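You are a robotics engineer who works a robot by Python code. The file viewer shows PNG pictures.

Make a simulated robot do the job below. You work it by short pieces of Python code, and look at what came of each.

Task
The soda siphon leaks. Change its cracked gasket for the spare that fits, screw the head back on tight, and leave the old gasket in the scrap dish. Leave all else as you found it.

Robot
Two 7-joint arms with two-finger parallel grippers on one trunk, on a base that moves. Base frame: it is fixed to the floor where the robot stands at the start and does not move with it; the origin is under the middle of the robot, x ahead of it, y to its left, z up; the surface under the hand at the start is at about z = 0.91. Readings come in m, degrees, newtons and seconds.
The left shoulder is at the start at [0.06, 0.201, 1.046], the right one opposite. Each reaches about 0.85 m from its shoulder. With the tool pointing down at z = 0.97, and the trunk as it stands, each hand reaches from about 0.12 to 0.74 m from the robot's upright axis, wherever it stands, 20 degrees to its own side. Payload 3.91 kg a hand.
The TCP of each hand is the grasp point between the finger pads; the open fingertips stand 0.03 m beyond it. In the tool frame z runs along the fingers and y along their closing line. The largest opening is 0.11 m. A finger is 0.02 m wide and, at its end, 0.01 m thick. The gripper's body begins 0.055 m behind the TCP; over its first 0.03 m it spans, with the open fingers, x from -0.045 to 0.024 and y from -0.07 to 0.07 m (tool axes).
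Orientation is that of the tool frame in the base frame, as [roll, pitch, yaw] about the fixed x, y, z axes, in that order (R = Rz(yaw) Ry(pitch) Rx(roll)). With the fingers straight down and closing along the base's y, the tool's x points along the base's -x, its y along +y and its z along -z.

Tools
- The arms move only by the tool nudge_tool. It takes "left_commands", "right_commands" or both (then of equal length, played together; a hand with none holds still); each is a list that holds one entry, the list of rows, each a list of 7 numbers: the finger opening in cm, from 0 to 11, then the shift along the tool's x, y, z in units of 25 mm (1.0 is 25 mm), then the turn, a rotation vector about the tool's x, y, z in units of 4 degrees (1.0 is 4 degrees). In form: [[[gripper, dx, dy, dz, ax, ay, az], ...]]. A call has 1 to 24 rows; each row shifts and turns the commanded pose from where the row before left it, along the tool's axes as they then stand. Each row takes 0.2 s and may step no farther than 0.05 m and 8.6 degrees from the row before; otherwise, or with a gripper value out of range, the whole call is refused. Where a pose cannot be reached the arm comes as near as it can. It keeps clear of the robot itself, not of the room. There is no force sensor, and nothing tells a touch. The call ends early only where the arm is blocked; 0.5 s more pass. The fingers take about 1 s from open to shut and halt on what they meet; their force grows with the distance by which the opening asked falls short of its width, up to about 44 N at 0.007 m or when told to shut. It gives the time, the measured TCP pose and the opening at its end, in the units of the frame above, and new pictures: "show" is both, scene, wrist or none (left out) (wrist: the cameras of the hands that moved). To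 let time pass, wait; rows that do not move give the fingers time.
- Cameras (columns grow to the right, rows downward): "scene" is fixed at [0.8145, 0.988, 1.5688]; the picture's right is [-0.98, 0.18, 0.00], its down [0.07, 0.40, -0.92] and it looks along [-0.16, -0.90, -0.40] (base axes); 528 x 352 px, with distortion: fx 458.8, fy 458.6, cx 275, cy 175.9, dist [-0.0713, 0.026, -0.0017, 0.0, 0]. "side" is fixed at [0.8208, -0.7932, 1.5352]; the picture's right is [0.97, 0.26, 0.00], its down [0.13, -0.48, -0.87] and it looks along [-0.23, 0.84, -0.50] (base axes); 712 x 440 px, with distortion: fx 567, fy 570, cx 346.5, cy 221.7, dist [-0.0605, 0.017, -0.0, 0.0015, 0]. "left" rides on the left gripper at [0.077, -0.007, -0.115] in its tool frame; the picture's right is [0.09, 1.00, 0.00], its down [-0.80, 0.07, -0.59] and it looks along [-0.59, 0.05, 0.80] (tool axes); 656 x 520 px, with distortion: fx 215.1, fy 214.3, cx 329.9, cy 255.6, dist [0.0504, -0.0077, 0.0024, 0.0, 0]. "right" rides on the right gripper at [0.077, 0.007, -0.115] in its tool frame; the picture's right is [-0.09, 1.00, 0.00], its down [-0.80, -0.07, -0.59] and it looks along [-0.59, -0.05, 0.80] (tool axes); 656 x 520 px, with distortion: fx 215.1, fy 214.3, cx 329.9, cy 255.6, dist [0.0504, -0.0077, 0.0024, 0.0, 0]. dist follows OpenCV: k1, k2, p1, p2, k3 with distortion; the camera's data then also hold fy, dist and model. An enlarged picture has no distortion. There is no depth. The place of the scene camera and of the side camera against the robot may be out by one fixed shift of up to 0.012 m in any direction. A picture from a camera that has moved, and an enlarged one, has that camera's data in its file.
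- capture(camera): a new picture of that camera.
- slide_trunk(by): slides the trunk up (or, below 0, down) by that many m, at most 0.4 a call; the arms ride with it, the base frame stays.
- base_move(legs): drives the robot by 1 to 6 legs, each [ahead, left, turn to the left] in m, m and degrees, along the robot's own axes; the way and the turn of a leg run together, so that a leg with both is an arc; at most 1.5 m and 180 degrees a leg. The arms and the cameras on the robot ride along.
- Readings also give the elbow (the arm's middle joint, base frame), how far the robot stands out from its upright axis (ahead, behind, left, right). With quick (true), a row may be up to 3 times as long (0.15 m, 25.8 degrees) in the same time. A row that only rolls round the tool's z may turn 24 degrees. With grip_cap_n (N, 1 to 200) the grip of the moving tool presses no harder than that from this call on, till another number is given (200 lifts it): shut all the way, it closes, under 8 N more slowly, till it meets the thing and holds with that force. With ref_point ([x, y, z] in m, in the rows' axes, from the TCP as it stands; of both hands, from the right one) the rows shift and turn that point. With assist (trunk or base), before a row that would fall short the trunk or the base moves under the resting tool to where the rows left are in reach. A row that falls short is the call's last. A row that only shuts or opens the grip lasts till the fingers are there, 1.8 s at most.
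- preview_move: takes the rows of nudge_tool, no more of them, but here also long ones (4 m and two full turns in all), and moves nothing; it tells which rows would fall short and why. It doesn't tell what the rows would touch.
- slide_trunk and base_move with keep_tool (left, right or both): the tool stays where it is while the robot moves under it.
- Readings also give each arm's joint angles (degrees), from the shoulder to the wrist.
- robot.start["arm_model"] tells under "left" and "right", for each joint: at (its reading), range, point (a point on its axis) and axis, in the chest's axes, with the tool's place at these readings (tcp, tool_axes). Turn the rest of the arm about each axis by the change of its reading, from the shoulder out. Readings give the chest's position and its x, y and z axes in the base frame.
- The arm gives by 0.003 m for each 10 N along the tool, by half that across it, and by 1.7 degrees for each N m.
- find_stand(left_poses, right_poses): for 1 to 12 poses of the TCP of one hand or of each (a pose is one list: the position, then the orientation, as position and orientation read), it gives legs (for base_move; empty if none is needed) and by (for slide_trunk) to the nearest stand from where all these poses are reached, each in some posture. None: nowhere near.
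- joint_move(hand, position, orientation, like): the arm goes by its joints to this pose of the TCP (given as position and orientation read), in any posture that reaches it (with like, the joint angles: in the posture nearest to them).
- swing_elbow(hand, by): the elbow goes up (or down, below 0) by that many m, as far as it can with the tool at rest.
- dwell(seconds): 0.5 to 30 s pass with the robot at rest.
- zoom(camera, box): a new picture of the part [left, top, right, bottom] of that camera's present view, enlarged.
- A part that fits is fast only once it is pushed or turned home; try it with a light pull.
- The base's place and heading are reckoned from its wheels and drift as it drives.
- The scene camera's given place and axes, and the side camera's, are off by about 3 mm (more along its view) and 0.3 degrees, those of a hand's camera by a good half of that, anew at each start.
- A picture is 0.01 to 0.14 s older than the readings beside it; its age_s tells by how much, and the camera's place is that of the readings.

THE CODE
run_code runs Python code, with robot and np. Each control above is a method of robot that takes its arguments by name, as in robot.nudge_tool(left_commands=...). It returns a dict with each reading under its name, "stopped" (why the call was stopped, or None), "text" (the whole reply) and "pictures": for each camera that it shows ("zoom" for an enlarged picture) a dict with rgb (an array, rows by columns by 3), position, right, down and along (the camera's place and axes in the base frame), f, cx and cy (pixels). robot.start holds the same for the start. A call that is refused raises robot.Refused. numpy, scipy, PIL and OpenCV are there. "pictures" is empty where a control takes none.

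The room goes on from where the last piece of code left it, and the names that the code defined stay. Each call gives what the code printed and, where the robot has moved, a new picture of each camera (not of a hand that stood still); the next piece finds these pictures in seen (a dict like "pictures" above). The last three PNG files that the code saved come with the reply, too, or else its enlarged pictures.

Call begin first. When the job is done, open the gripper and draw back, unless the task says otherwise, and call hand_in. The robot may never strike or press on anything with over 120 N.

Request:
begin()

```text
The code runs in /workdir/runs/start0.
time: 0.0
left_position: [0.367, 0.09, 1.2973]
left_orientation: [-179.9, 0.0, -179.9]
left_finger_gap: 0.1102
left_joint angles: [-39.8, 16.8, 1.2, 60.6, -17.0, 115.1, 35.5]
left_elbow: [0.1375, 0.2513, 1.3675]
right_position: [0.3891, -0.2184, 1.2896]
right_orientation: [-180.0, 0.0, -180.0]
right_finger_gap: 0.1101
right_joint angles: [-17.3, 9.9, 7.3, 62.4, -21.6, 114.9, 16.7]
right_elbow: [0.1146, -0.3005, 1.3648]
trunk travel left (down, up): [-0.49, 0.1]
robot x, y, heading: [0.0011, 0.0021, 0.2]
stands out: [0.436, 0.287, 0.334, 0.373]
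chest position: [0.0018, -0.0003, 1.0456]
chest axes: [[1.0, 0.0, -0.0014], [0.0, 1.0, 0.0003], [0.0014, -0.0003, 1.0]]
at 0 s; pictures: scene, right, left, side
```

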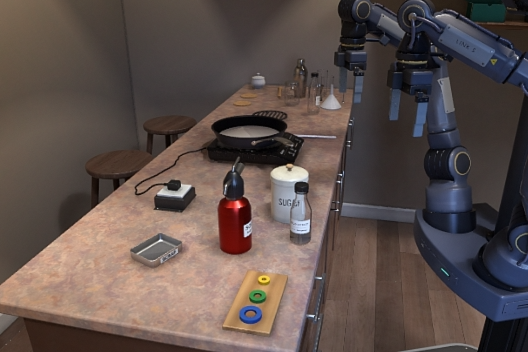

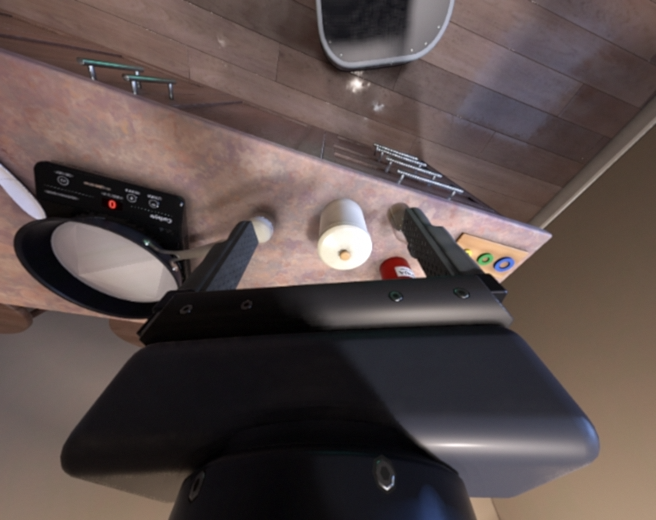

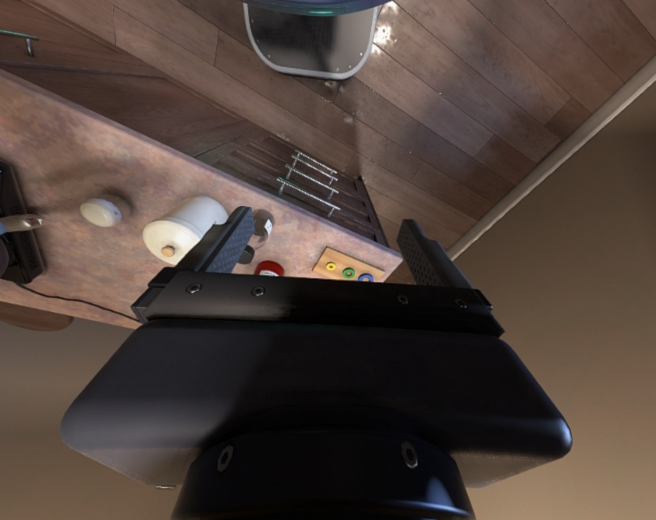

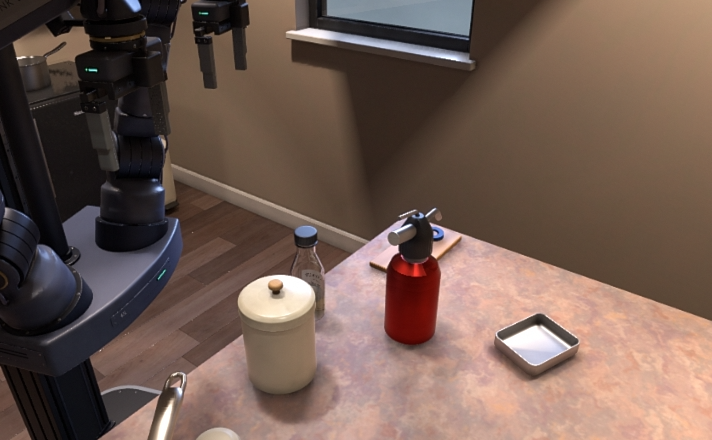

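```python
import numpy as np, cv2
from PIL import Image
print(robot.start.keys())
print(robot.start['arm_model'])
for k,v in robot.start['pictures'].items():
    print(k,{a:b for a,b in v.items() if a!='rgb'})
r=robot.zoom(camera='scene',box=[190,145,290,265]); Image.fromarray(r['pictures']['zoom']['rgb']).save('z1.png'); z1=r['pictures']['zoom']
print({a:b for a,b in z1.items() if a!='rgb'}, z1['rgb'].shape)
r=robot.zoom(camera='side',box=[355,195,475,355]); Image.fromarray(r['pictures']['zoom']['rgb']).save('z2.png'); z2=r['pictures']['zoom']
r=robot.zoom(camera='scene',box=[210,260,300,345]); Image.fromarray(r['pictures']['zoom']['rgb']).save('z3.png'); z3=r['pictures']['zoom']
```

```text
dict_keys(['stopped', 'text', 'time', 'left_position', 'left_orientation', 'left_finger_gap', 'left_joint angles', 'left_elbow', 'right_position', 'right_orientation', 'right_finger_gap', 'right_joint angles', 'right_elbow', 'trunk travel left (down, up)', 'robot x, y, heading', 'stands out', 'chest position', 'chest axes', 'pictures', 'arm_model'])
{'left': {'at': [-39.85, 16.75, 1.2, 60.64, -16.98, 115.06, 35.52], 'range': [[-129.0, 129.0], [-84.0, 118.0], [-147.0, 147.0], [2.0, 152.0], [-164.0, 164.0], [-115.0, 115.0], [-172.0, 172.0]], 'point': [[0.0588, 0.1465, -0.1509], [0.0586, 0.2017, 0.0002], [0.0809, 0.2174, 0.0979], [0.1329, 0.2542, 0.3258], [0.2065, 0.2017, 0.3683], [0.3628, 0.0902, 0.4585], [0.3629, 0.0901, 0.3885]], 'axis': [[-0.0013, 0.3432, 0.9393], [0.6411, 0.7211, -0.2626], [-0.22, -0.1552, -0.9631], [0.6564, 0.7068, -0.2638], [-0.7368, 0.5255, -0.4255], [0.5805, 0.8143, 0.0005], [-0.0021, 0.0009, 1.0]], 'slides': [False, False, False, False, False, False, False], 'tcp': [0.3632, 0.09, 0.2535], 'tool_axes': [[-1.0, -0.0005, -0.0021], [-0.0005, 1.0, -0.0009], [0.0021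, -0.0009, -1.0]]}, 'right': {'at': [-17.35, 9.9, 7.3, 62.37, -21.59, 114.86, 16.67], 'range': [[-129.0, 129.0], [-84.0, 118.0], [-147.0, 147.0], [2.0, 152.0], [-164.0, 164.0], [-115.0, 115.0], [-172.0, 172.0]], 'point': [[0.0588, -0.146, -0.1508], [0.0586, -0.2011, 0.0004], [0.0751, -0.2304, 0.096], [0.1136, -0.2989, 0.3192], [0.2003, -0.2729, 0.3613], [0.3845, -0.2175, 0.4508], [0.3847, -0.2176, 0.3808]], 'axis': [[0.0013, 0.3426, -0.9395], [-0.2986, 0.8967, 0.3266], [0.1628, -0.2894, 0.9433], [-0.4156, 0.847, 0.3316], [0.8683, 0.261, 0.4218], [-0.2869, 0.958, -0.0022], [0.0021, -0.0016, -1.0]], 'slides': [False, False, False, False, False, False, False], 'tcp': [0.385, -0.2178, 0.2458], 'tool_axes': [[-1.0, 0.0, -0.0021], [0.0, 1.0, -0.0017], [0.0021, -0.0016, -1.0]]}}
scene {'position': array([0.8145, 0.988 , 1.5688]), 'right': array([-0.9838,  0.1791,  0.    ]), 'down': array([ 0.0723,  0.3969, -0.915 ]), 'along': array([-0.1639, -0.9002, -0.4034]), 'f': 458.8, 'cx': 275.0, 'cy': 175.9, 'fy': 458.6, 'dist': array([-0.0713,  0.026 , -0.0017,  0.    ,  0.    ]), 'model': 'radial', 'age_s': 0.014}
right {'position': array([ 0.311 , -0.2122,  1.4032]), 'right': array([ 0.0865,  0.9962, -0.0014]), 'down': array([ 0.8007, -0.0687,  0.5952]), 'along': array([ 0.5929, -0.0527, -0.8036]), 'f': 215.1, 'cx': 329.9, 'cy': 255.6, 'fy': 214.3, 'dist': array([ 0.0504, -0.0077,  0.0024,  0.    ,  0.    ]), 'model': 'radial', 'age_s': 0.018}
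left {'position': array([0.2901, 0.0818, 1.4116]), 'right': array([-8.770e-02,  9.962e-01, -8.000e-04]), 'down': array([0.8021, 0.0711, 0.5929]), 'along': array([ 0.5907,  0.0514, -0.8053]), 'f': 215.1, 'cx': 329.9, 'cy': 255.6, 'fy': 214.3, 'dist': array([ 0.0504, -0.0077,  0.0024,  0.    ,  0.    ]), 'model': 'radial', 'age_s': 0.033}
side {'position': array([ 0.8208, -0.7932,  1.5352]), 'right': array([0.9651, 0.2619, 0.    ]), 'down': array([ 0.1309, -0.4823, -0.8662]), 'along': array([-0.2268,  0.836 , -0.4997]), 'f': 567.0, 'cx': 346.5, 'cy': 221.7, 'fy': 570.0, 'dist': array([-0.0605,  0.017 , -0.    ,  0.0015,  0.    ]), 'model': 'radial', 'age_s': 0.036}
{'position': array([0.8145, 0.988 , 1.5688]), 'right': array([-0.9838,  0.1791,  0.    ]), 'down': array([ 0.0723,  0.3969, -0.915 ]), 'along': array([-0.1639, -0.9002, -0.4034]), 'f': 1345.9, 'cx': 367.2, 'cy': 90.8, 'age_s': 0.014} (354, 528, 3)
at 0 s; pictures: z1.png, z2.png, z3.png
```

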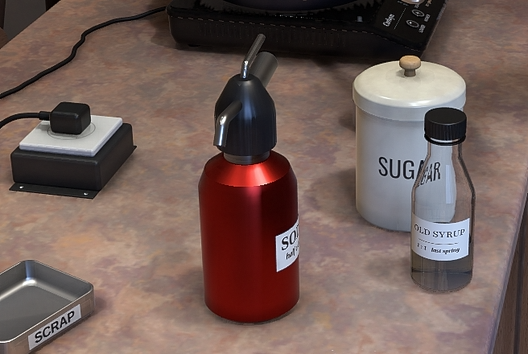

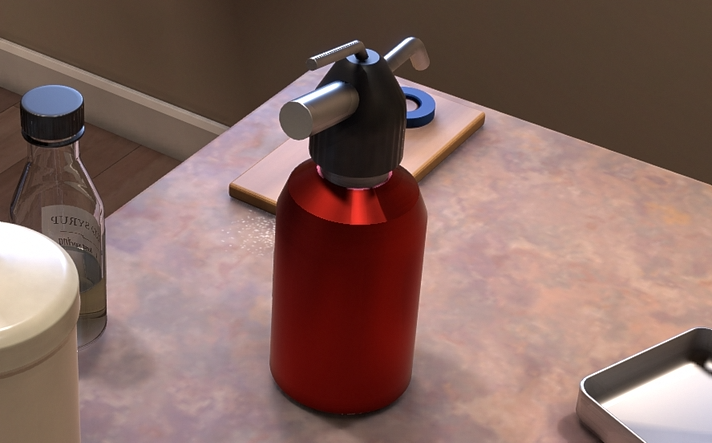

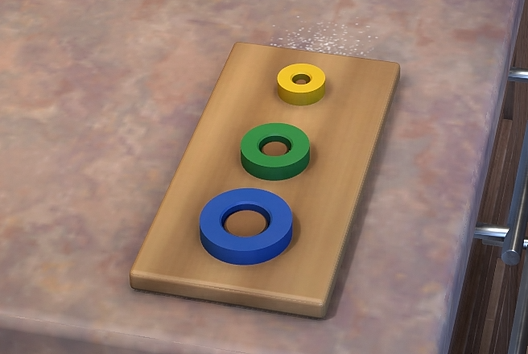

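```python
from scipy.spatial.transform import Rotation as Rot
def ray(p,u,v):
    f=p['f']; fy=p.get('fy',f)
    if 'dist' in p and p['dist'] is not None:
        K=np.array([[f,0,p['cx']],[0,fy,p['cy']],[0,0,1.]])
        xy=cv2.undistortPointsIter(np.array([[[u,v]]],float),K,np.array(p['dist'],float),None,None,(cv2.TERM_CRITERIA_COUNT|cv2.TERM_CRITERIA_EPS,100,1e-9))[0,0]
    else:
        xy=[(u-p['cx'])/f,(v-p['cy'])/fy]
    d=xy[0]*np.array(p['right'])+xy[1]*np.array(p['down'])+np.array(p['along'])
    return np.array(p['position'],float), d/np.linalg.norm(d)
def onz(p,u,v,z):
    o,d=ray(p,u,v); return o+d*(z-o[2])/d[2]
def tri(*obs):
    A=np.zeros((3,3));b=np.zeros(3);rs=[]
    for p,u,v in obs:
        o,d=ray(p,u,v);M=np.eye(3)-np.outer(d,d);A+=M;b+=M@o;rs.append((o,M))
    X=np.linalg.solve(A,b)
    return X,[float(np.linalg.norm(M@(X-o))) for o,M in rs]
def proj(p,X):
    X=np.atleast_2d(X)-np.array(p['position'])
    c=np.stack([X@p['right'],X@p['down'],X@p['along']],1)
    x=c[:,0]/c[:,2];y=c[:,1]/c[:,2]
    if 'dist' in p and p['dist'] is not None:
        k1,k2,p1,p2,k3=p['dist'];r2=x*x+y*y;g=1+k1*r2+k2*r2**2+k3*r2**3
        x,y=x*g+2*p1*x*y+p2*(r2+2*x*x), y*g+p1*(r2+2*y*y)+2*p2*x*y
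    return np.stack([p['f']*x+p['cx'],p.get('fy',p['f'])*y+p['cy']],1)
def zoom(cam,box,name=None):
    r=robot.zoom(camera=cam,box=[int(b) for b in box]);p=r['pictures']['zoom']
    if name: Image.fromarray(p['rgb']).save(name)
    return p
np.set_printoptions(precision=4,suppress=True)
S=robot.start['pictures']
print('head top',tri((z1,246,76),(z2,368,56)))
print('lever tip',tri((z1,261,36),(z2,312,64)))
print('spout tip',tri((z1,219,146),(z2,421,67)))
print('syrup cap',tri((z1,445,116),(z2,52,98)))
print('sugar knob',tri((S['scene'],290,168),(S['side'],275,285)))
print('board corner',tri((z3,235,42),(z2,340,235)), tri((z3,400,63),(z2,230,183)), tri((z3,130,273),(z2,485,112)))
for n,(u,v) in dict(y=(301,76),g=(275,144),b=(246,214)).items(): print(n,onz(z3,u,v,0.93))
print('dish',onz(S['scene'],157,253,0.915),onz(S['side'],537,350,0.915))
for u,v in [(0,305),(303,352),(352,110),(330,210)]: print(onz(S['scene'],u,v,0.91))
zoom('scene',[205,150,265,210],'z1.png');zoom('side',[380,200,450,280],'z2.png'); zoom('scene',[235,210,275,250],'z3.png')
```

```text
head top (array([ 0.7308, -0.0553,  1.1225]), [0.002595331853808594, 0.002595331853808447])
lever tip (array([ 0.7104, -0.1023,  1.1396]), [0.00042310128290059786, 0.0004231012829005664])
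spout tip (array([0.7573, 0.0016, 1.0875]), [0.00017907665073769083, 0.00017907665073756327])
syrup cap (array([ 0.5539, -0.0593,  1.0698]), [0.00019893084640089137, 0.0001989308464012627])
sugar knob (array([ 0.5548, -0.196 ,  1.0598]), [0.0005172103640107442, 0.0005172103640108509])
board corner (array([0.7115, 0.0687, 0.9124]), [0.0028284882543792435, 0.0028284882543793397]) (array([0.623 , 0.1091, 0.9137]), [0.0002557629558538876, 0.0002557629558539505]) (array([0.7893, 0.2541, 0.9134]), [0.0008919190181193487, 0.0008919190181192839])
y [0.6847 0.1327 0.93  ]
g [0.7076 0.1889 0.93  ]
b [0.73   0.2408 0.93  ]
dish [ 0.9353 -0.0414  0.915 ] [ 0.9363 -0.0672  0.915 ]
[1.2713 0.1067 0.91  ]
[0.6439 0.3503 0.91  ]
[-0.01   -1.2611  0.91  ]
[ 0.428  -0.1982  0.91  ]
at 0 s; pictures: z1.png, z2.png, z3.png
```

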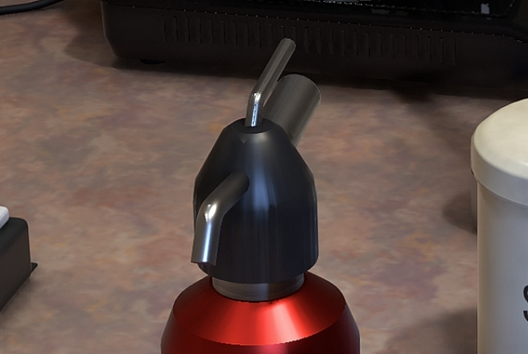

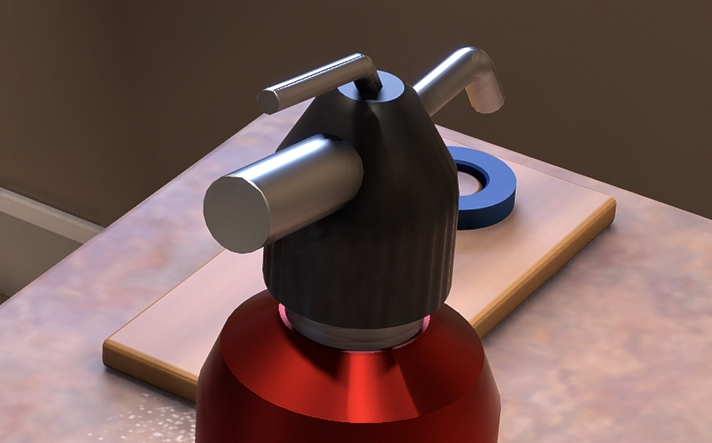

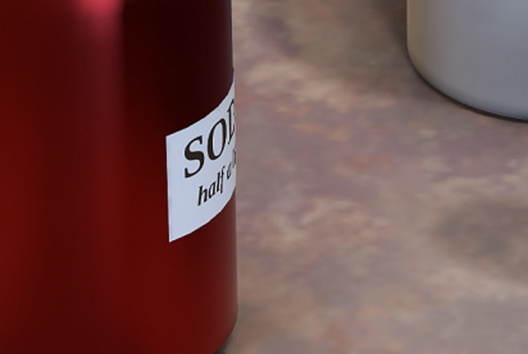

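```python
L=S['left'];Rr=S['right']
print('edge L',[onz(L,u,v,0.91) for u,v in [(0,70),(200,162),(402,256)]])
print('edge R',[onz(Rr,u,v,0.91) for u,v in [(0,50),(320,158),(551,235)]])
print('corner',tri((L,402,257),(Rr,551,235)))
print('base front',tri((L,347,77),(Rr,432,55)),tri((L,275,72),(Rr,343,68)))
print('handle',tri((L,339,209),(Rr,464,192)),tri((L,277,179),(Rr,397,171)))
zoom('left',[200,0,420,230],'z1.png');zoom('right',[300,0,560,290],'z2.png');zoom('scene',[290,100,528,352],'z3.png')
```

```text
edge L [array([ 0.3156, -0.475 ,  0.91  ]), array([ 0.4317, -0.187 ,  0.91  ]), array([0.6409, 0.3209, 0.91  ])]
edge R [array([ 0.2191, -0.7329,  0.91  ]), array([ 0.4152, -0.2431,  0.91  ]), array([0.6561, 0.3243, 0.91  ])]
corner (array([0.6526, 0.3249, 0.9066]), [0.004739542562234718, 0.004739542562234782])
base front (array([0.2391, 0.138 , 0.391 ]), [0.0034461057232957745, 0.003446105723295835]) (array([ 0.2362, -0.1532,  0.2141]), [0.00203790399354901, 0.0020379039935490228])
handle (array([0.5547, 0.1315, 0.8185]), [0.002332293292148652, 0.002332293292148471]) (array([ 0.4878, -0.0487,  0.801 ]), [0.0009895914127753137, 0.0009895914127753917])
at 0 s; pictures: z1.png, z2.png, z3.png
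```

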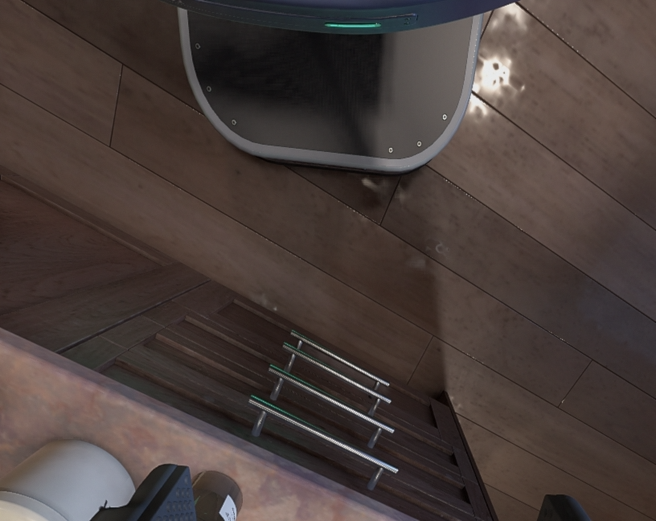

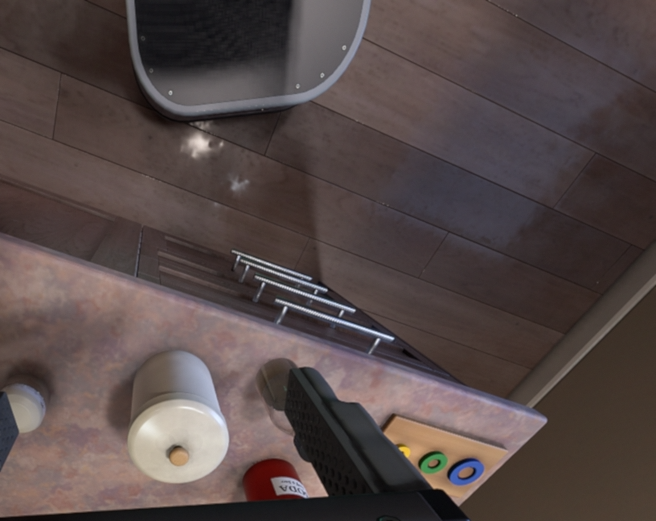

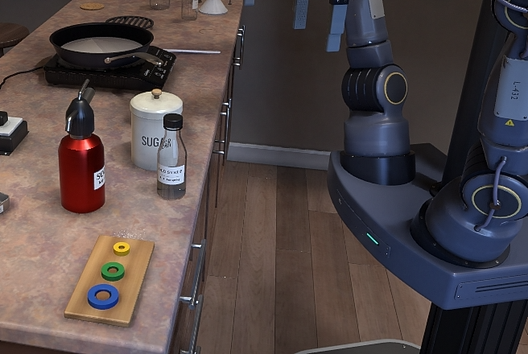

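```python
def show(r,keys=('time','stopped','left_position','left_orientation','left_finger_gap','left_joint angles','left_elbow','right_position','right_orientation','right_finger_gap','right_joint angles','right_elbow','robot x, y, heading','trunk travel left (down, up)')):
    for k in keys:
        if k in r: print(k,r[k])
r=robot.slide_trunk(by=0.08); print(r['stopped'])
r=robot.base_move(legs=[[0,0,-22.7],[0.0,0.28,0],[0.14,0,0]])
print(r['text'])
last=r
```

```text
None
time: 6.2
left_position: [0.6087, 0.145, 1.3775]
left_orientation: [180.0, 0.0, 157.3]
left_finger_gap: 0.1102
left_joint angles: [-39.9, 16.8, 1.1, 60.6, -16.9, 115.1, 35.5]
left_elbow: [0.4597, 0.3862, 1.4509]
right_position: [0.5088, -0.1459, 1.3701]
right_orientation: [-179.9, -0.1, 157.2]
right_finger_gap: 0.1101
right_joint angles: [-17.2, 9.9, 7.5, 62.5, -21.6, 114.8, 16.7]
right_elbow: [0.2248, -0.1129, 1.4453]
trunk travel left (down, up): [-0.57, 0.02]
robot x, y, heading: [0.238, 0.2078, -22.9]
stands out: [0.436, 0.287, 0.333, 0.373]
chest position: [0.2372, 0.205, 1.1251]
chest axes: [[0.9213, -0.3887, -0.0011], [0.3887, 0.9213, 0.0003], [0.0009, -0.0007, 1.0]]
at 6 s; pictures: scene, right, left, side
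```

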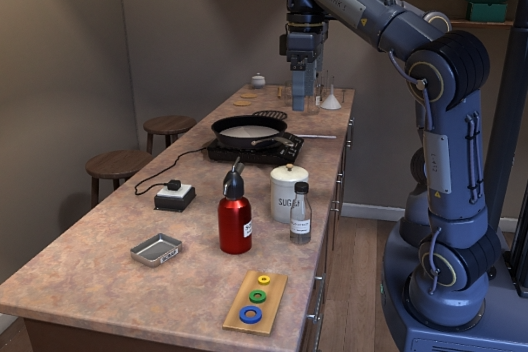

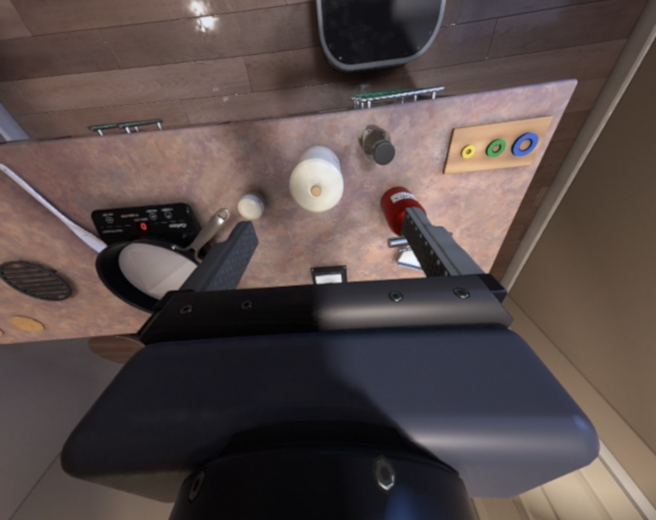

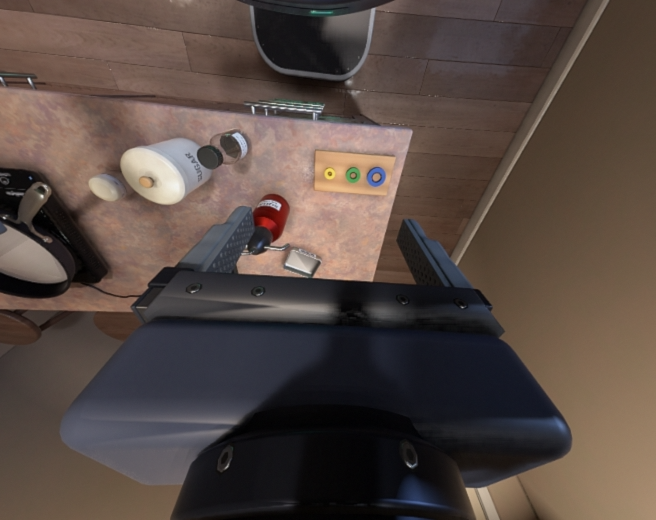

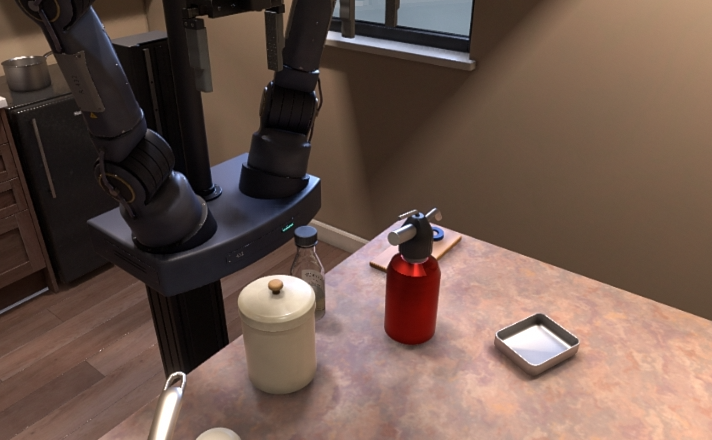

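```python
def Rof(o): return Rot.from_euler('xyz',o,degrees=True).as_matrix()
def Eof(R): return Rot.from_matrix(R).as_euler('xyz',degrees=True)
def pose(h): return np.array(last[h+'_position'],float),Rof(last[h+'_orientation'])
GR={'left':11.0,'right':11.0}
def mkrows(p0,R0,p1,R1,g,step=0.03,ang=7.0,n=None):
    rv=Rot.from_matrix(R0.T@R1).as_rotvec()
    a=np.degrees(np.linalg.norm(rv))
    if n is None: n=max(1,int(np.ceil(max(np.linalg.norm(p1-p0)/step,a/ang))))
    rows=[];R=R0.copy();dR=Rot.from_rotvec(rv/n).as_matrix()
    for i in range(n):
        d=R.T@(p1-p0)/n
        rows.append([float(g)]+list(map(float,d/0.025))+list(map(float,np.degrees(rv)/n/4)))
        R=R@dR
    return rows
def send(h,rows,**kw):
    global last
    for i in range(0,len(rows),24):
        r=robot.nudge_tool(**{h+'_commands':[rows[i:i+24]]},**kw); last=r
        if r['stopped']: print('STOPPED',r['stopped']); print(r['text']); break
    return r
def st(h):
    print(h,'t',last['time'],np.array(last[h+'_position']),last[h+'_orientation'],'gap',last[h+'_finger_gap'],'q',last[h+'_joint angles'],'elb',last[h+'_elbow'])
def goto(h,p=None,R=None,g=None,step=0.03,ang=7.0,quiet=False,**kw):
    p0,R0=pose(h)
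    p=p0 if p is None else np.array(p,float); R=R0 if R is None else R
    if g is not None: GR[h]=g
    r=send(h,mkrows(p0,R0,p,R,GR[h],step,ang),**kw)
    p2,R2=pose(h)
    if not quiet: st(h); print('   err mm',np.round((p2-p)*1000,1),'deg',round(np.degrees(Rot.from_matrix(R.T@R2).magnitude()),2))
    return r
def grip(h,g,**kw):
    GR[h]=g
    r=send(h,[[float(g),0,0,0,0,0,0]],**kw); st(h); return r
def prev(h,wps):
    p0,R0=pose(h);rows=[]
    for p,R in wps:
        rows+=mkrows(p0,R0,np.array(p,float),R,GR[h],step=0.3,ang=60); p0,R0=np.array(p,float),R
    r=robot.preview_move(**{h+'_commands':[rows]}); print(r['text']); return r
def toolR(az,tilt):
    # az: heading of the fingers' lean (deg); tilt: angle from straight down toward az; camera behind/above
    # straight down: tool x = -heading
    return Rot.from_euler('z',az,degrees=True).as_matrix()@Rot.from_euler('y',-tilt,degrees=True).as_matrix()@np.diag([-1.,1,-1])
print(toolR(0,90))
zoom('left',[215,175,335,290],'z1.png');zg=zoom('left',[305,135,405,210],'z2.png');zoom('left',[195,110,275,180],'z3.png')
```

```text
[[-0.  0.  1.]
 [ 0.  1.  0.]
 [-1.  0. -0.]]
at 6 s; pictures: z1.png, z2.png, z3.png
```

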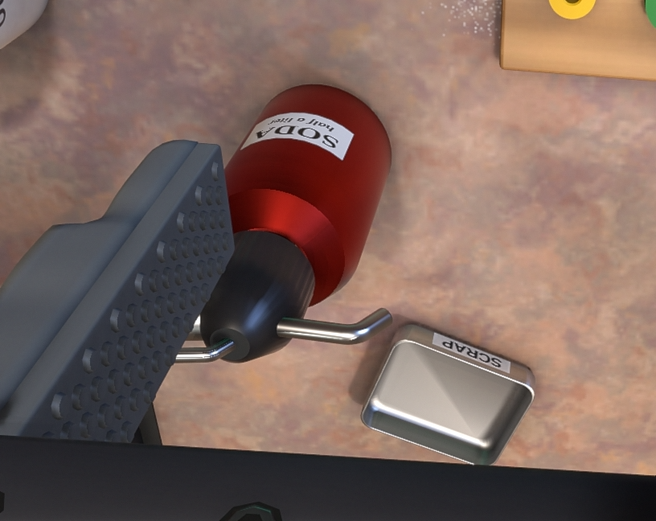

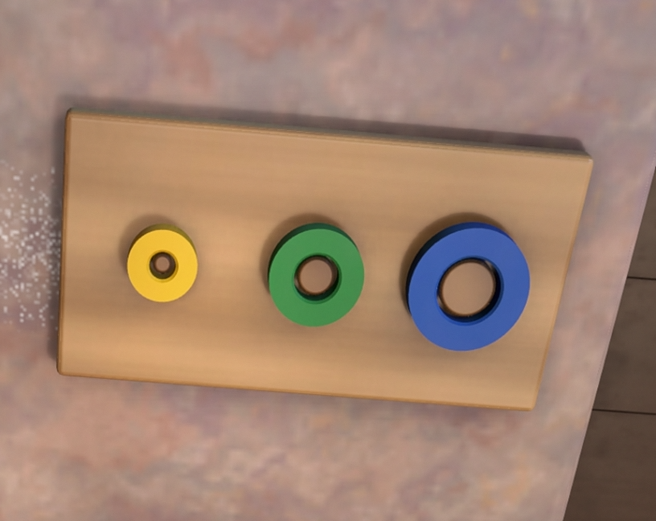

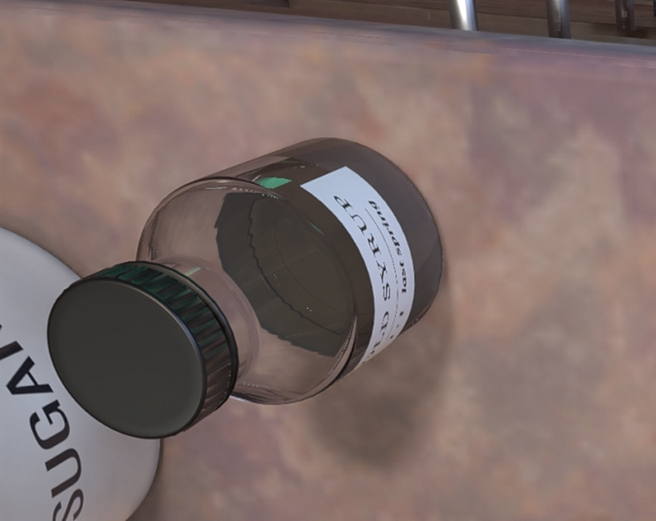

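```python
AM=robot.start['arm_model']
def fk(h,q,full=False):
    m=AM[h];T=np.eye(4);pts=[]
    for i in range(7):
        a=np.array(m['axis'][i]);a=a/np.linalg.norm(a);p=np.array(m['point'][i])
        pts.append(T[:3,:3]@p+T[:3,3])
        Ri=Rot.from_rotvec(a*np.radians(q[i]-m['at'][i])).as_matrix()
        Ti=np.eye(4);Ti[:3,:3]=Ri;Ti[:3,3]=p-Ri@p;T=T@Ti
    C=np.array(last['chest axes']).T;c=np.array(last['chest position'])
    P=C@(T[:3,:3]@np.array(m['tcp'])+T[:3,3])+c
    R=C@T[:3,:3]@np.array(m['tool_axes']).T
    if full: return P,R,[C@x+c for x in pts]
    return P,R
print(fk('left',last['left_joint angles']),pose('left'))
from scipy.optimize import least_squares
def ik(h,p,R,q0=None,w=1e-4):
    q0=np.array(last[h+'_joint angles'] if q0 is None else q0,float);rg=np.array(AM[h]['range'])
    q0=np.clip(q0,rg[:,0]+.5,rg[:,1]-.5)
    def f(q):
        P,Q=fk(h,q);return np.r_[(P-p),0.3*Rot.from_matrix(R.T@Q).as_rotvec(),w*np.radians(q-q0)]
    s=least_squares(f,q0,bounds=(rg[:,0],rg[:,1]));return s.x,np.linalg.norm(s.fun[:6])
SIP=np.array([0.731,-0.055,0])
for az in (-60,-75,-90):
  for tilt in (70,80,90):
    q,e=ik('left',SIP+[0,0,0.99],toolR(az,tilt),w=1e-3);print(az,tilt,np.round(q),round(e,4),fk('left',q,True)[2][3],fk('left',q,True)[2][5])
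for z in (1.09,1.2,1.3,1.35):
    q,e=ik('right',SIP+[0,0,z],toolR(-23,0),w=1e-3);print(z,np.round(q),round(e,4),fk('right',q,True)[2][3])
for h in ('left','right'):
  for t in (0,15,30):
    q,e=ik(h,np.array([0.936,-0.055,0.97]),toolR(-23,t),w=1e-3);print(h,t,np.round(q),round(e,4),fk(h,q,True)[2][3])
q,e=ik('left',np.array([0.7076,0.189,0.95]),toolR(-23,0),w=1e-3);print(np.round(q),e)
```

```text
(array([0.607 , 0.1464, 1.3781]), array([[-0.9214,  0.3884, -0.0007],
       [ 0.3884,  0.9214, -0.0005],
       [ 0.0004, -0.0007, -1.    ]])) (array([0.6087, 0.145 , 1.3775]), array([[-0.9225,  0.3859,  0.    ],
       [ 0.3859,  0.9225,  0.    ],
       [ 0.    ,  0.    , -1.    ]]))
-60 70 [-25.  56. -10. 110. -18. -46.  -4.] 0.0 [0.5864 0.2299 1.3449] [0.6347 0.1118 1.0601]
-60 80 [-19.  60.  -5. 110. -20. -60.  -9.] 0.0 [0.6128 0.2317 1.3164] [0.6301 0.1198 1.0256]
-60 90 [-12.  66.  -0. 108. -24. -72. -13.] 0.0 [0.6414 0.2389 1.2792] [0.6286 0.1225 0.99  ]
-75 70 [ -1.  55.  12. 105. -46. -33.  -5.] 0.0 [0.6485 0.3162 1.3092] [0.6812 0.1311 1.0601]
-75 80 [  4.  60.  15. 105. -48. -44. -11.] 0.0 [0.6699 0.3272 1.2751] [0.6788 0.14   1.0256]
-75 90 [ 11.  67.  21. 103. -54. -52. -15.] 0.0 [0.6907 0.344  1.2283] [0.678 0.143 0.99 ]
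-90 70 [  7.  57.  18.  96. -90. -30.  25.] 0.0 [0.667  0.3449 1.2844] [0.731  0.1376 1.0601]
-90 80 [ 13.  63.  23.  96. -86. -36.  14.] 0.0 [0.6854 0.3632 1.2458] [0.731  0.1469 1.0256]
-90 90 [ 17.  69.  25.  94. -86. -45.   9.] 0.0 [0.6972 0.37   1.2086] [0.731 0.15  0.99 ]
1.09 [-19.  48.   6.  65. -24.  77.  31.] 0.0 [ 0.4302 -0.0967  1.3668]
1.2 [-23.  46.   7.  49. -23.  95.  28.] 0.0 [ 0.4213 -0.0831  1.3792]
1.3 [-33.  53. -23.  20.  -1. 115.  17.] 0.0042 [ 0.4467 -0.0275  1.3683]
1.35 [-36.  49. -26.  21.  -0. 115.  17.] 0.0325 [ 0.4293 -0.0249  1.3841]
left 0 [-14.  90.  -2.   2. -18.  88.  14.] 0.0485 [0.6405 0.1679 1.1547]
left 15 [-15.  91.  -3.   2. -21.  78.  15.] 0.0058 [0.6367 0.1626 1.1525]
left 30 [-18.  74.  -6.  41. -30.  44.  30.] 0.0 [0.6307 0.1918 1.248 ]
right 0 [-19.  92.   6.   2. -25.  86.  19.] 0.0633 [ 0.5487 -0.0295  1.1537]
right 15 [-20.  93.   3.   2. -27.  76.  21.] 0.0219 [ 0.5495 -0.0208  1.1511]
right 30 [-22.  81.  -1.  29. -35.  51.  34.] 0.0 [ 0.5375 -0.0338  1.2147]
[-11.  37.  -6. 108. -26.  41.  26.] 1.013196069484028e-05
at 6 s; pictures: none, as the robot has not moved
```

```python
zA=zoom('left',[215,175,335,290])
goto('left',[0.66,0.13,1.2],toolR(-68,30),show='wrist')
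zB=zoom('left',[270,130,390,280],'z1.png')
goto('left',[0.69,0.10,1.06],toolR(-75,70),show='wrist')
zC=zoom('left',[265,110,395,280],'z2.png')
```

```text
left t 8.3 [0.6601 0.1311 1.2003] [-179.7, 29.9, 112.0] gap 0.1102 q [-24.1, 2.9, -2.1, 107.8, -7.0, 49.6, -23.2] elb [0.4256, 0.465, 1.4475]
   err mm [0.1 1.1 0.3] deg 0.32
left t 10.7 [0.6884 0.0994 1.0594] [-179.9, 70.0, 105.0] gap 0.1102 q [14.7, 27.7, 11.0, 129.0, 111.5, 38.0, -170.3] elb [0.5624, 0.4365, 1.3942]
   err mm [-1.6 -0.6 -0.6] deg 0.1
at 11 s; pictures: scene, left, side, z1.png, z2.png
```

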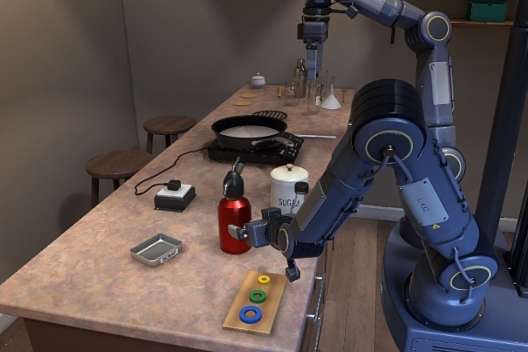

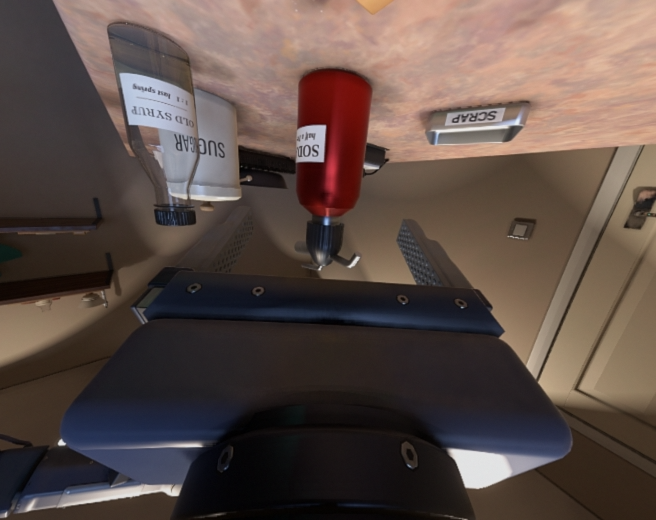

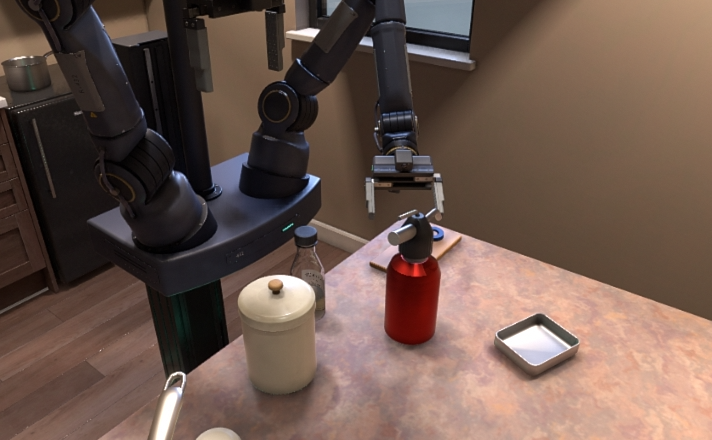

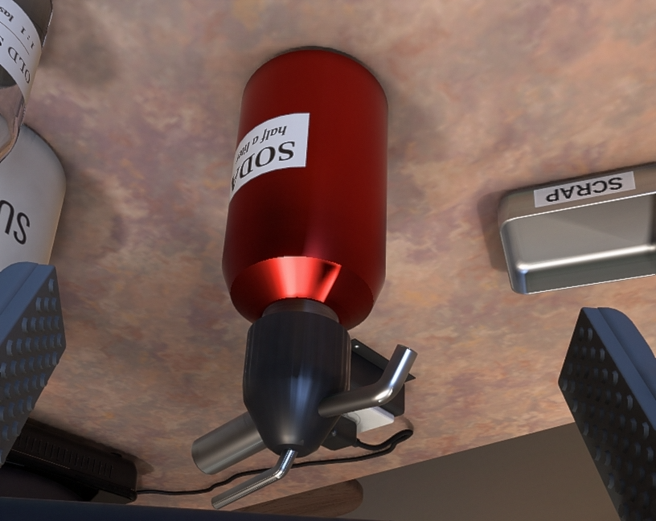

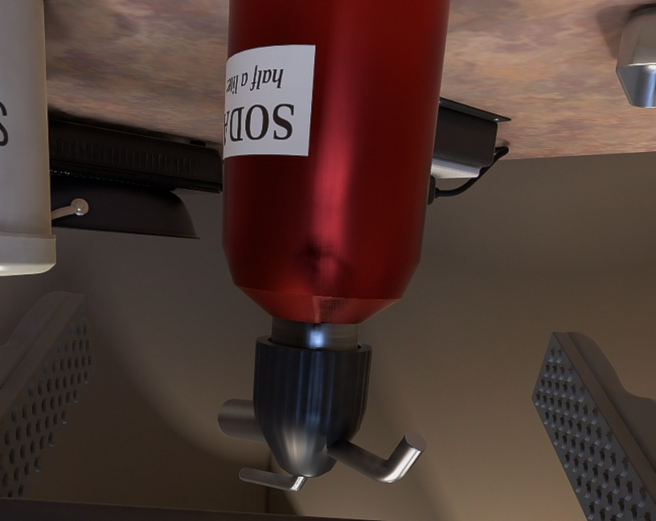

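```python
def fitcyl(obs,x0):
    def f(x):
        out=[]
        for p,u,v,k in obs:
            o,d=ray(p,u,v);n=np.array([-d[1],d[0]]);n/=np.linalg.norm(n)
            out.append(abs(n@(x[:2]-o[:2]))-x[2+k])
        return out
    s=least_squares(f,x0);return s.x,np.round(np.array(s.fun)*1000,1)
obs=[(zB,247,335,1),(zB,351,345,1),(zB,223,260,0),(zB,243,95,0),(zB,386,270,0),(zB,387,105,0),
(zC,256,345,1),(zC,371,352,1),(zC,222,240,0),(zC,228,2,0),(zC,424,250,0),(zC,449,2,0),
(zA,391,165,0),(zA,357,262,0),(zA,268,103,0),(zA,314,275,1)]
print(fitcyl(obs,[0.731,-0.055,0.042,0.025]))
print('head top',tri((zA,230,344),(zB,289,450)))
print('spout tip',tri((zA,385,314),(zB,407,349),(zC,415,442)))
print('lever tip',tri((zB,216,502),(zC,241,473)))
def oncyl(p,u,v,c,r):
    o,d=ray(p,u,v);a=d[:2]@d[:2];b=2*d[:2]@(o[:2]-c[:2]);cc=(o[:2]-c[:2])@(o[:2]-c[:2])-r*r
    D=b*b-4*a*cc; t=(-b-np.sqrt(max(D,0)))/(2*a);return o+t*d
x,_=fitcyl(obs,[0.731,-0.055,0.042,0.025])
print('head bottom',oncyl(zC,314,349,x,x[3]),'body top',oncyl(zC,223,250,x,x[2]),'bottom',oncyl(zB,318,47,x,x[2]))
print('label corner',tri((zA,354,136),(zB,309,113),(zC,315,45)))
```

```text
(array([ 0.7314, -0.0623,  0.0429,  0.0258]), array([-0.3,  1.3, -1.1, -0.7,  1. , -0.2,  0.8, -0.2,  0.4,  1.6,  0.8,
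       -1. , -0.1, -0.1, -0.6, -1.6]))
head top (array([ 0.7306, -0.0598,  1.1279]), [0.0004990135390385189, 0.0004990135390385731])
spout tip (array([0.7561, 0.0014, 1.0962]), [0.0007590453929816179, 0.0006184997935482122, 0.0001934907273514642])
lever tip (array([ 0.7092, -0.1027,  1.145 ]), [0.0012337252090344369, 0.0012337252090346207])
head bottom [ 0.7239 -0.0377  1.0677] body top [ 0.6886 -0.0648  1.0316] bottom [ 0.7149 -0.0227  0.9098]
label corner (array([ 0.7119, -0.0216,  0.9609]), [0.0006326821066709497, 0.0006111448123837835, 0.0006815082797273815])
at 11 s; pictures: none, as the robot has not moved
```

```python
SIP=np.array([0.731,-0.061,0])
RZ=lambda a: Rot.from_euler('z',a,degrees=True).as_matrix()
goto('left',[0.68,0.12,1.08])
rows=[[11,0,0,0,0,0,-180/10/4]]*10
send('left',rows); st('left')
RL=toolR(-68,85)@RZ(180)
hd=np.array([np.cos(np.radians(-68)),np.sin(np.radians(-68)),0])
PL=SIP+[0,0,0.99]-0.008*hd
prev('left',[(PL-0.12*hd+[0,0,0.03],RL),(PL-0.10*hd,RL),(PL,RL)])
```

```text
left t 11.6 [0.6812 0.1197 1.0803] [-179.9, 70.0, 105.0] gap 0.1102 q [16.9, 21.2, 11.0, 131.4, 104.8, 38.4, -163.1] elb [0.53, 0.4556, 1.4113]
   err mm [ 1.2 -0.3  0.3] deg 0.0
left t 14.1 [0.6817 0.1194 1.0803] [179.9, -70.2, -74.8] gap 0.1102 q [31.7, 23.3, 28.2, 131.5, 105.5, 32.4, 13.6] elb [0.5414, 0.4824, 1.3926]
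every row is in reach
at 14 s; pictures: scene, left, side
```

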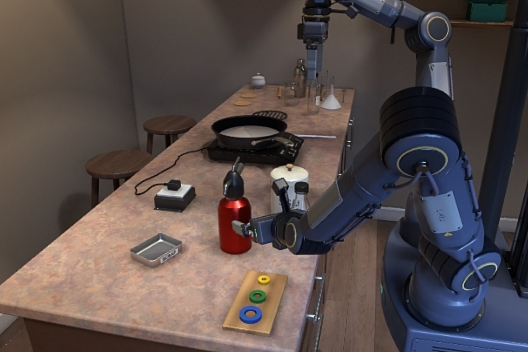

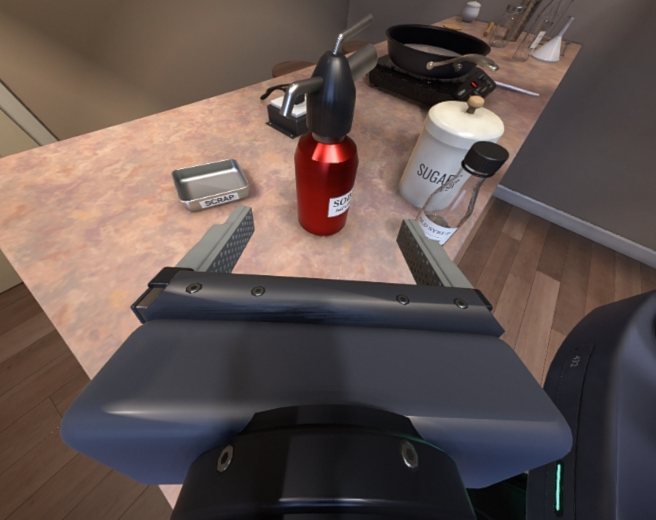

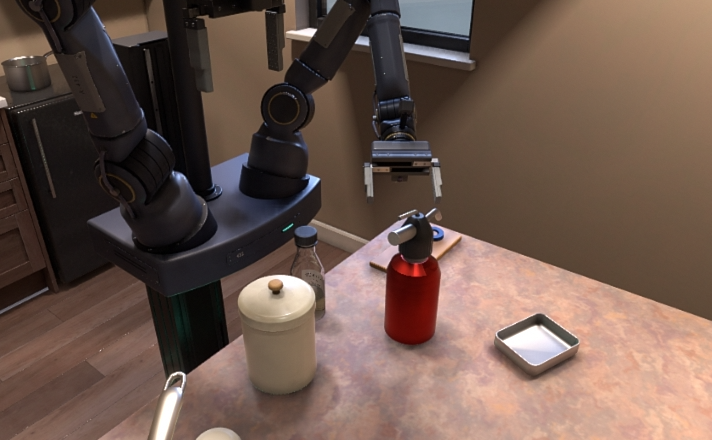

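```python
goto('left',PL-0.11*hd+[0,0,0.025],RL,step=0.02,ang=5)
zoom('scene',[200,150,380,330],'z1.png');zoom('side',[330,130,490,350],'z2.png')
zD=zoom('left',[260,0,400,240],'z3.png')
print(np.round(fk('left',last['left_joint angles'],True)[2],3))
```

```text
left t 15.5 [0.6866 0.0493 1.0164] [-174.3, -84.6, -73.9] gap 0.1102 q [20.5, 52.8, 21.1, 128.0, 135.4, 57.7, -27.0] elb [0.6603, 0.4195, 1.285]
   err mm [-0.2  0.9  1.4] deg 0.69
[[0.349 0.318 0.974]
 [0.37  0.369 1.125]
 [0.459 0.383 1.173]
 [0.665 0.417 1.285]
 [0.647 0.36  1.205]
 [0.609 0.239 1.034]
 [0.635 0.175 1.028]]
at 15 s; pictures: scene, left, side, z1.png, z2.png, z3.png
```

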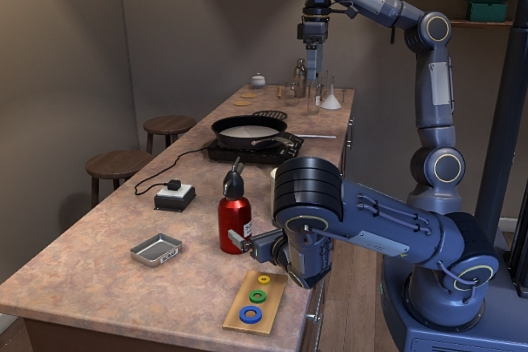

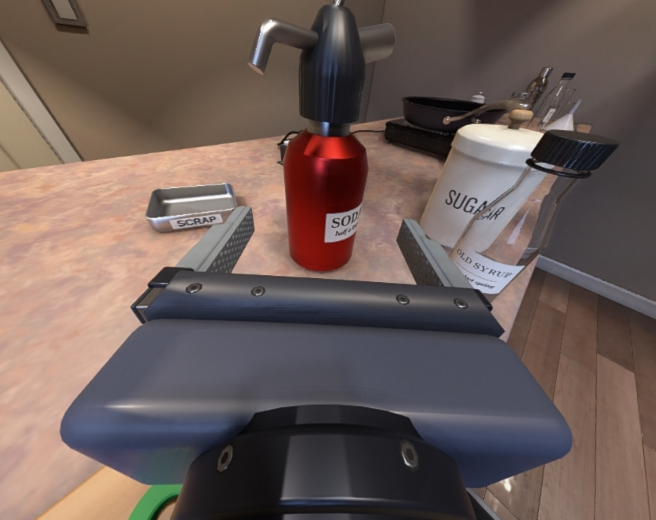

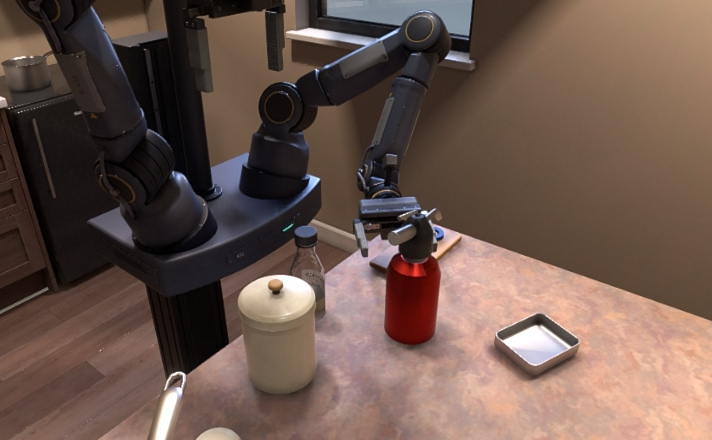

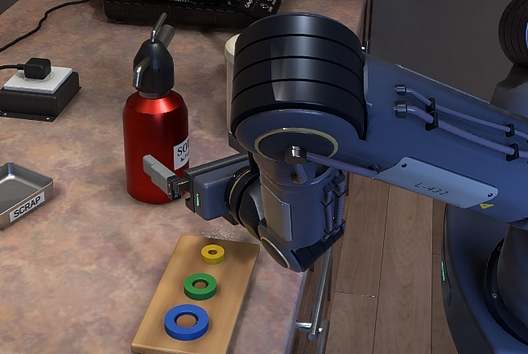

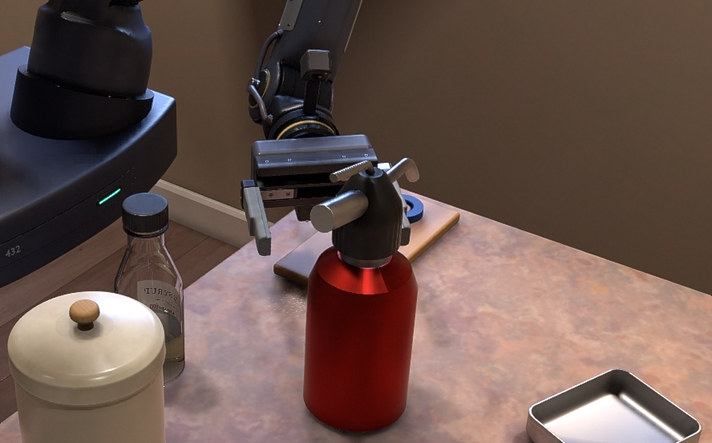

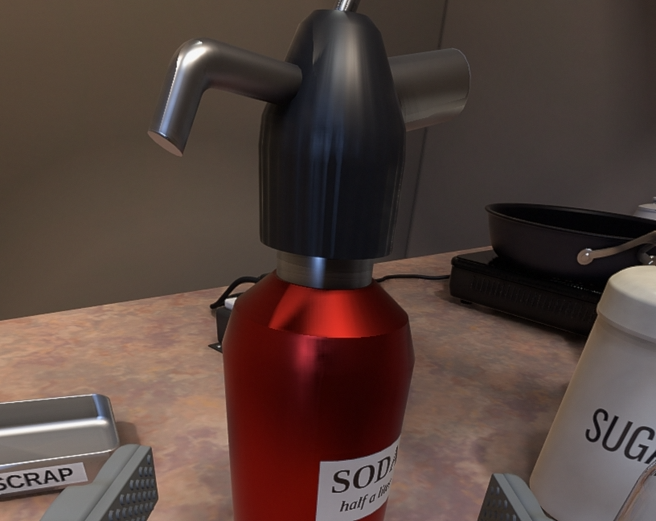

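```python
obs2=obs+[(zD,260,230,1),(zD,261,130,1),(zD,391,245,1),(zD,405,135,1),(zD,223,350,0),(zD,234,515,0),(zD,415,360,0)]
x,res=fitcyl(obs2,[0.731,-0.055,0.042,0.025]);print(x,res)
print('head bottom',oncyl(zD,322,258,x,x[3]),'neck bottom',oncyl(zD,322,288,x,0.02))
print('spout tip',tri((zA,385,314),(zB,407,349),(zC,415,442),(zD,165,143)))
goto('left',PL-0.06*hd,RL,step=0.015)
goto('left',PL,RL,step=0.012)
zoom('scene',[200,150,380,330],'z1.png');zoom('side',[330,170,490,350],'z2.png')
```

```text
[ 0.7336 -0.0634  0.0434  0.0258] [ 1.5 -0.1  0.2  0.6 -0.8 -2.1  2.7 -1.9  1.9  3.1 -1.2 -3.  -1.3 -1.2
  0.1 -2.3  4.   3.2 -3.3 -3.7  3.4  3.2 -2.9]
head bottom [ 0.7285 -0.0382  1.0649] neck bottom [ 0.73   -0.0438  1.0537]
spout tip (array([0.7573, 0.002 , 1.0954]), [0.0018963556365091047, 0.0009475500379592038, 0.0015064807194330734, 0.003920005847409427])
left t 16.8 [0.7067 0.0011 0.9888] [178.9, -85.5, -66.7] gap 0.1102 q [15.5, 61.4, 21.3, 118.2, 138.5, 57.1, -27.9] elb [0.6848, 0.3775, 1.252]
   err mm [ 1.2 -0.9 -1.2] deg 0.55
left t 18.3 [ 0.7266 -0.0517  0.9907] [176.5, -84.7, -64.4] gap 0.1102 q [9.4, 64.5, 22.8, 108.8, 143.5, 51.5, -26.8] elb [0.6878, 0.3405, 1.2463]
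   err mm [-1.4  1.9  0.7] deg 0.45
at 18 s; pictures: scene, left, side, z1.png, z2.png
```

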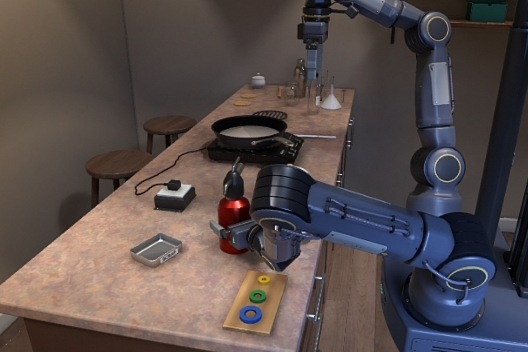

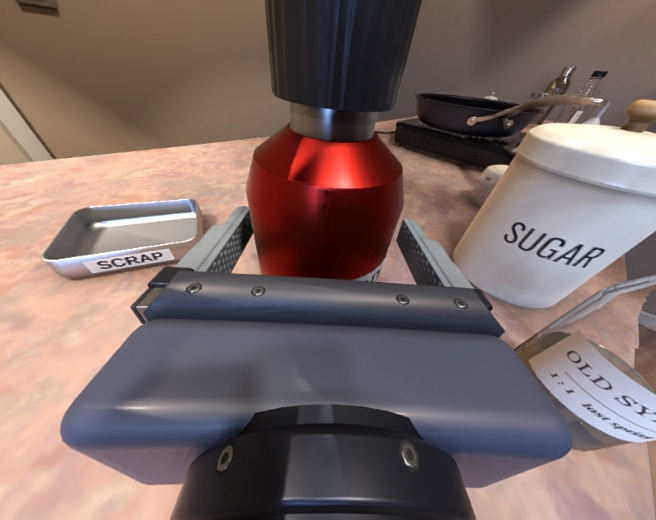

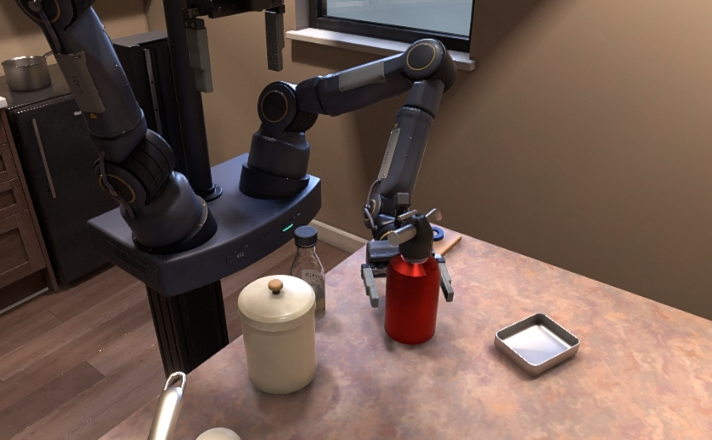

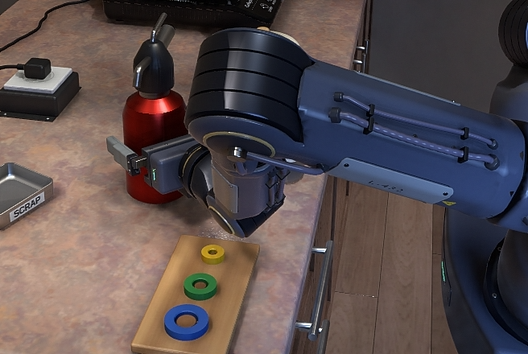

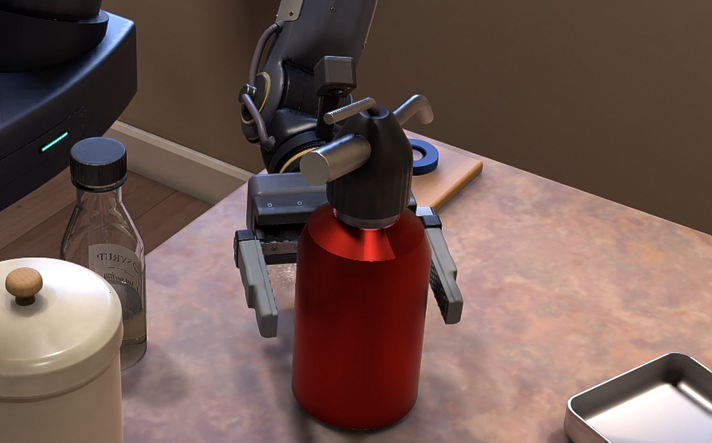

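```python
p=seen['left'];P,R=pose('left')
tips=[P+R@np.array([0.01,s*0.055,0.03]) for s in (-1,1)]
print(proj(p,tips))
zE=zoom('left',[220,90,430,290],'z1.png')
print(proj(zE,tips))
```

```text
[[252.4485 203.4212]
 [405.2007 216.0031]]
[[137.4217 292.392 ]
 [537.9815 325.4044]]
at 18 s; pictures: z1.png
```

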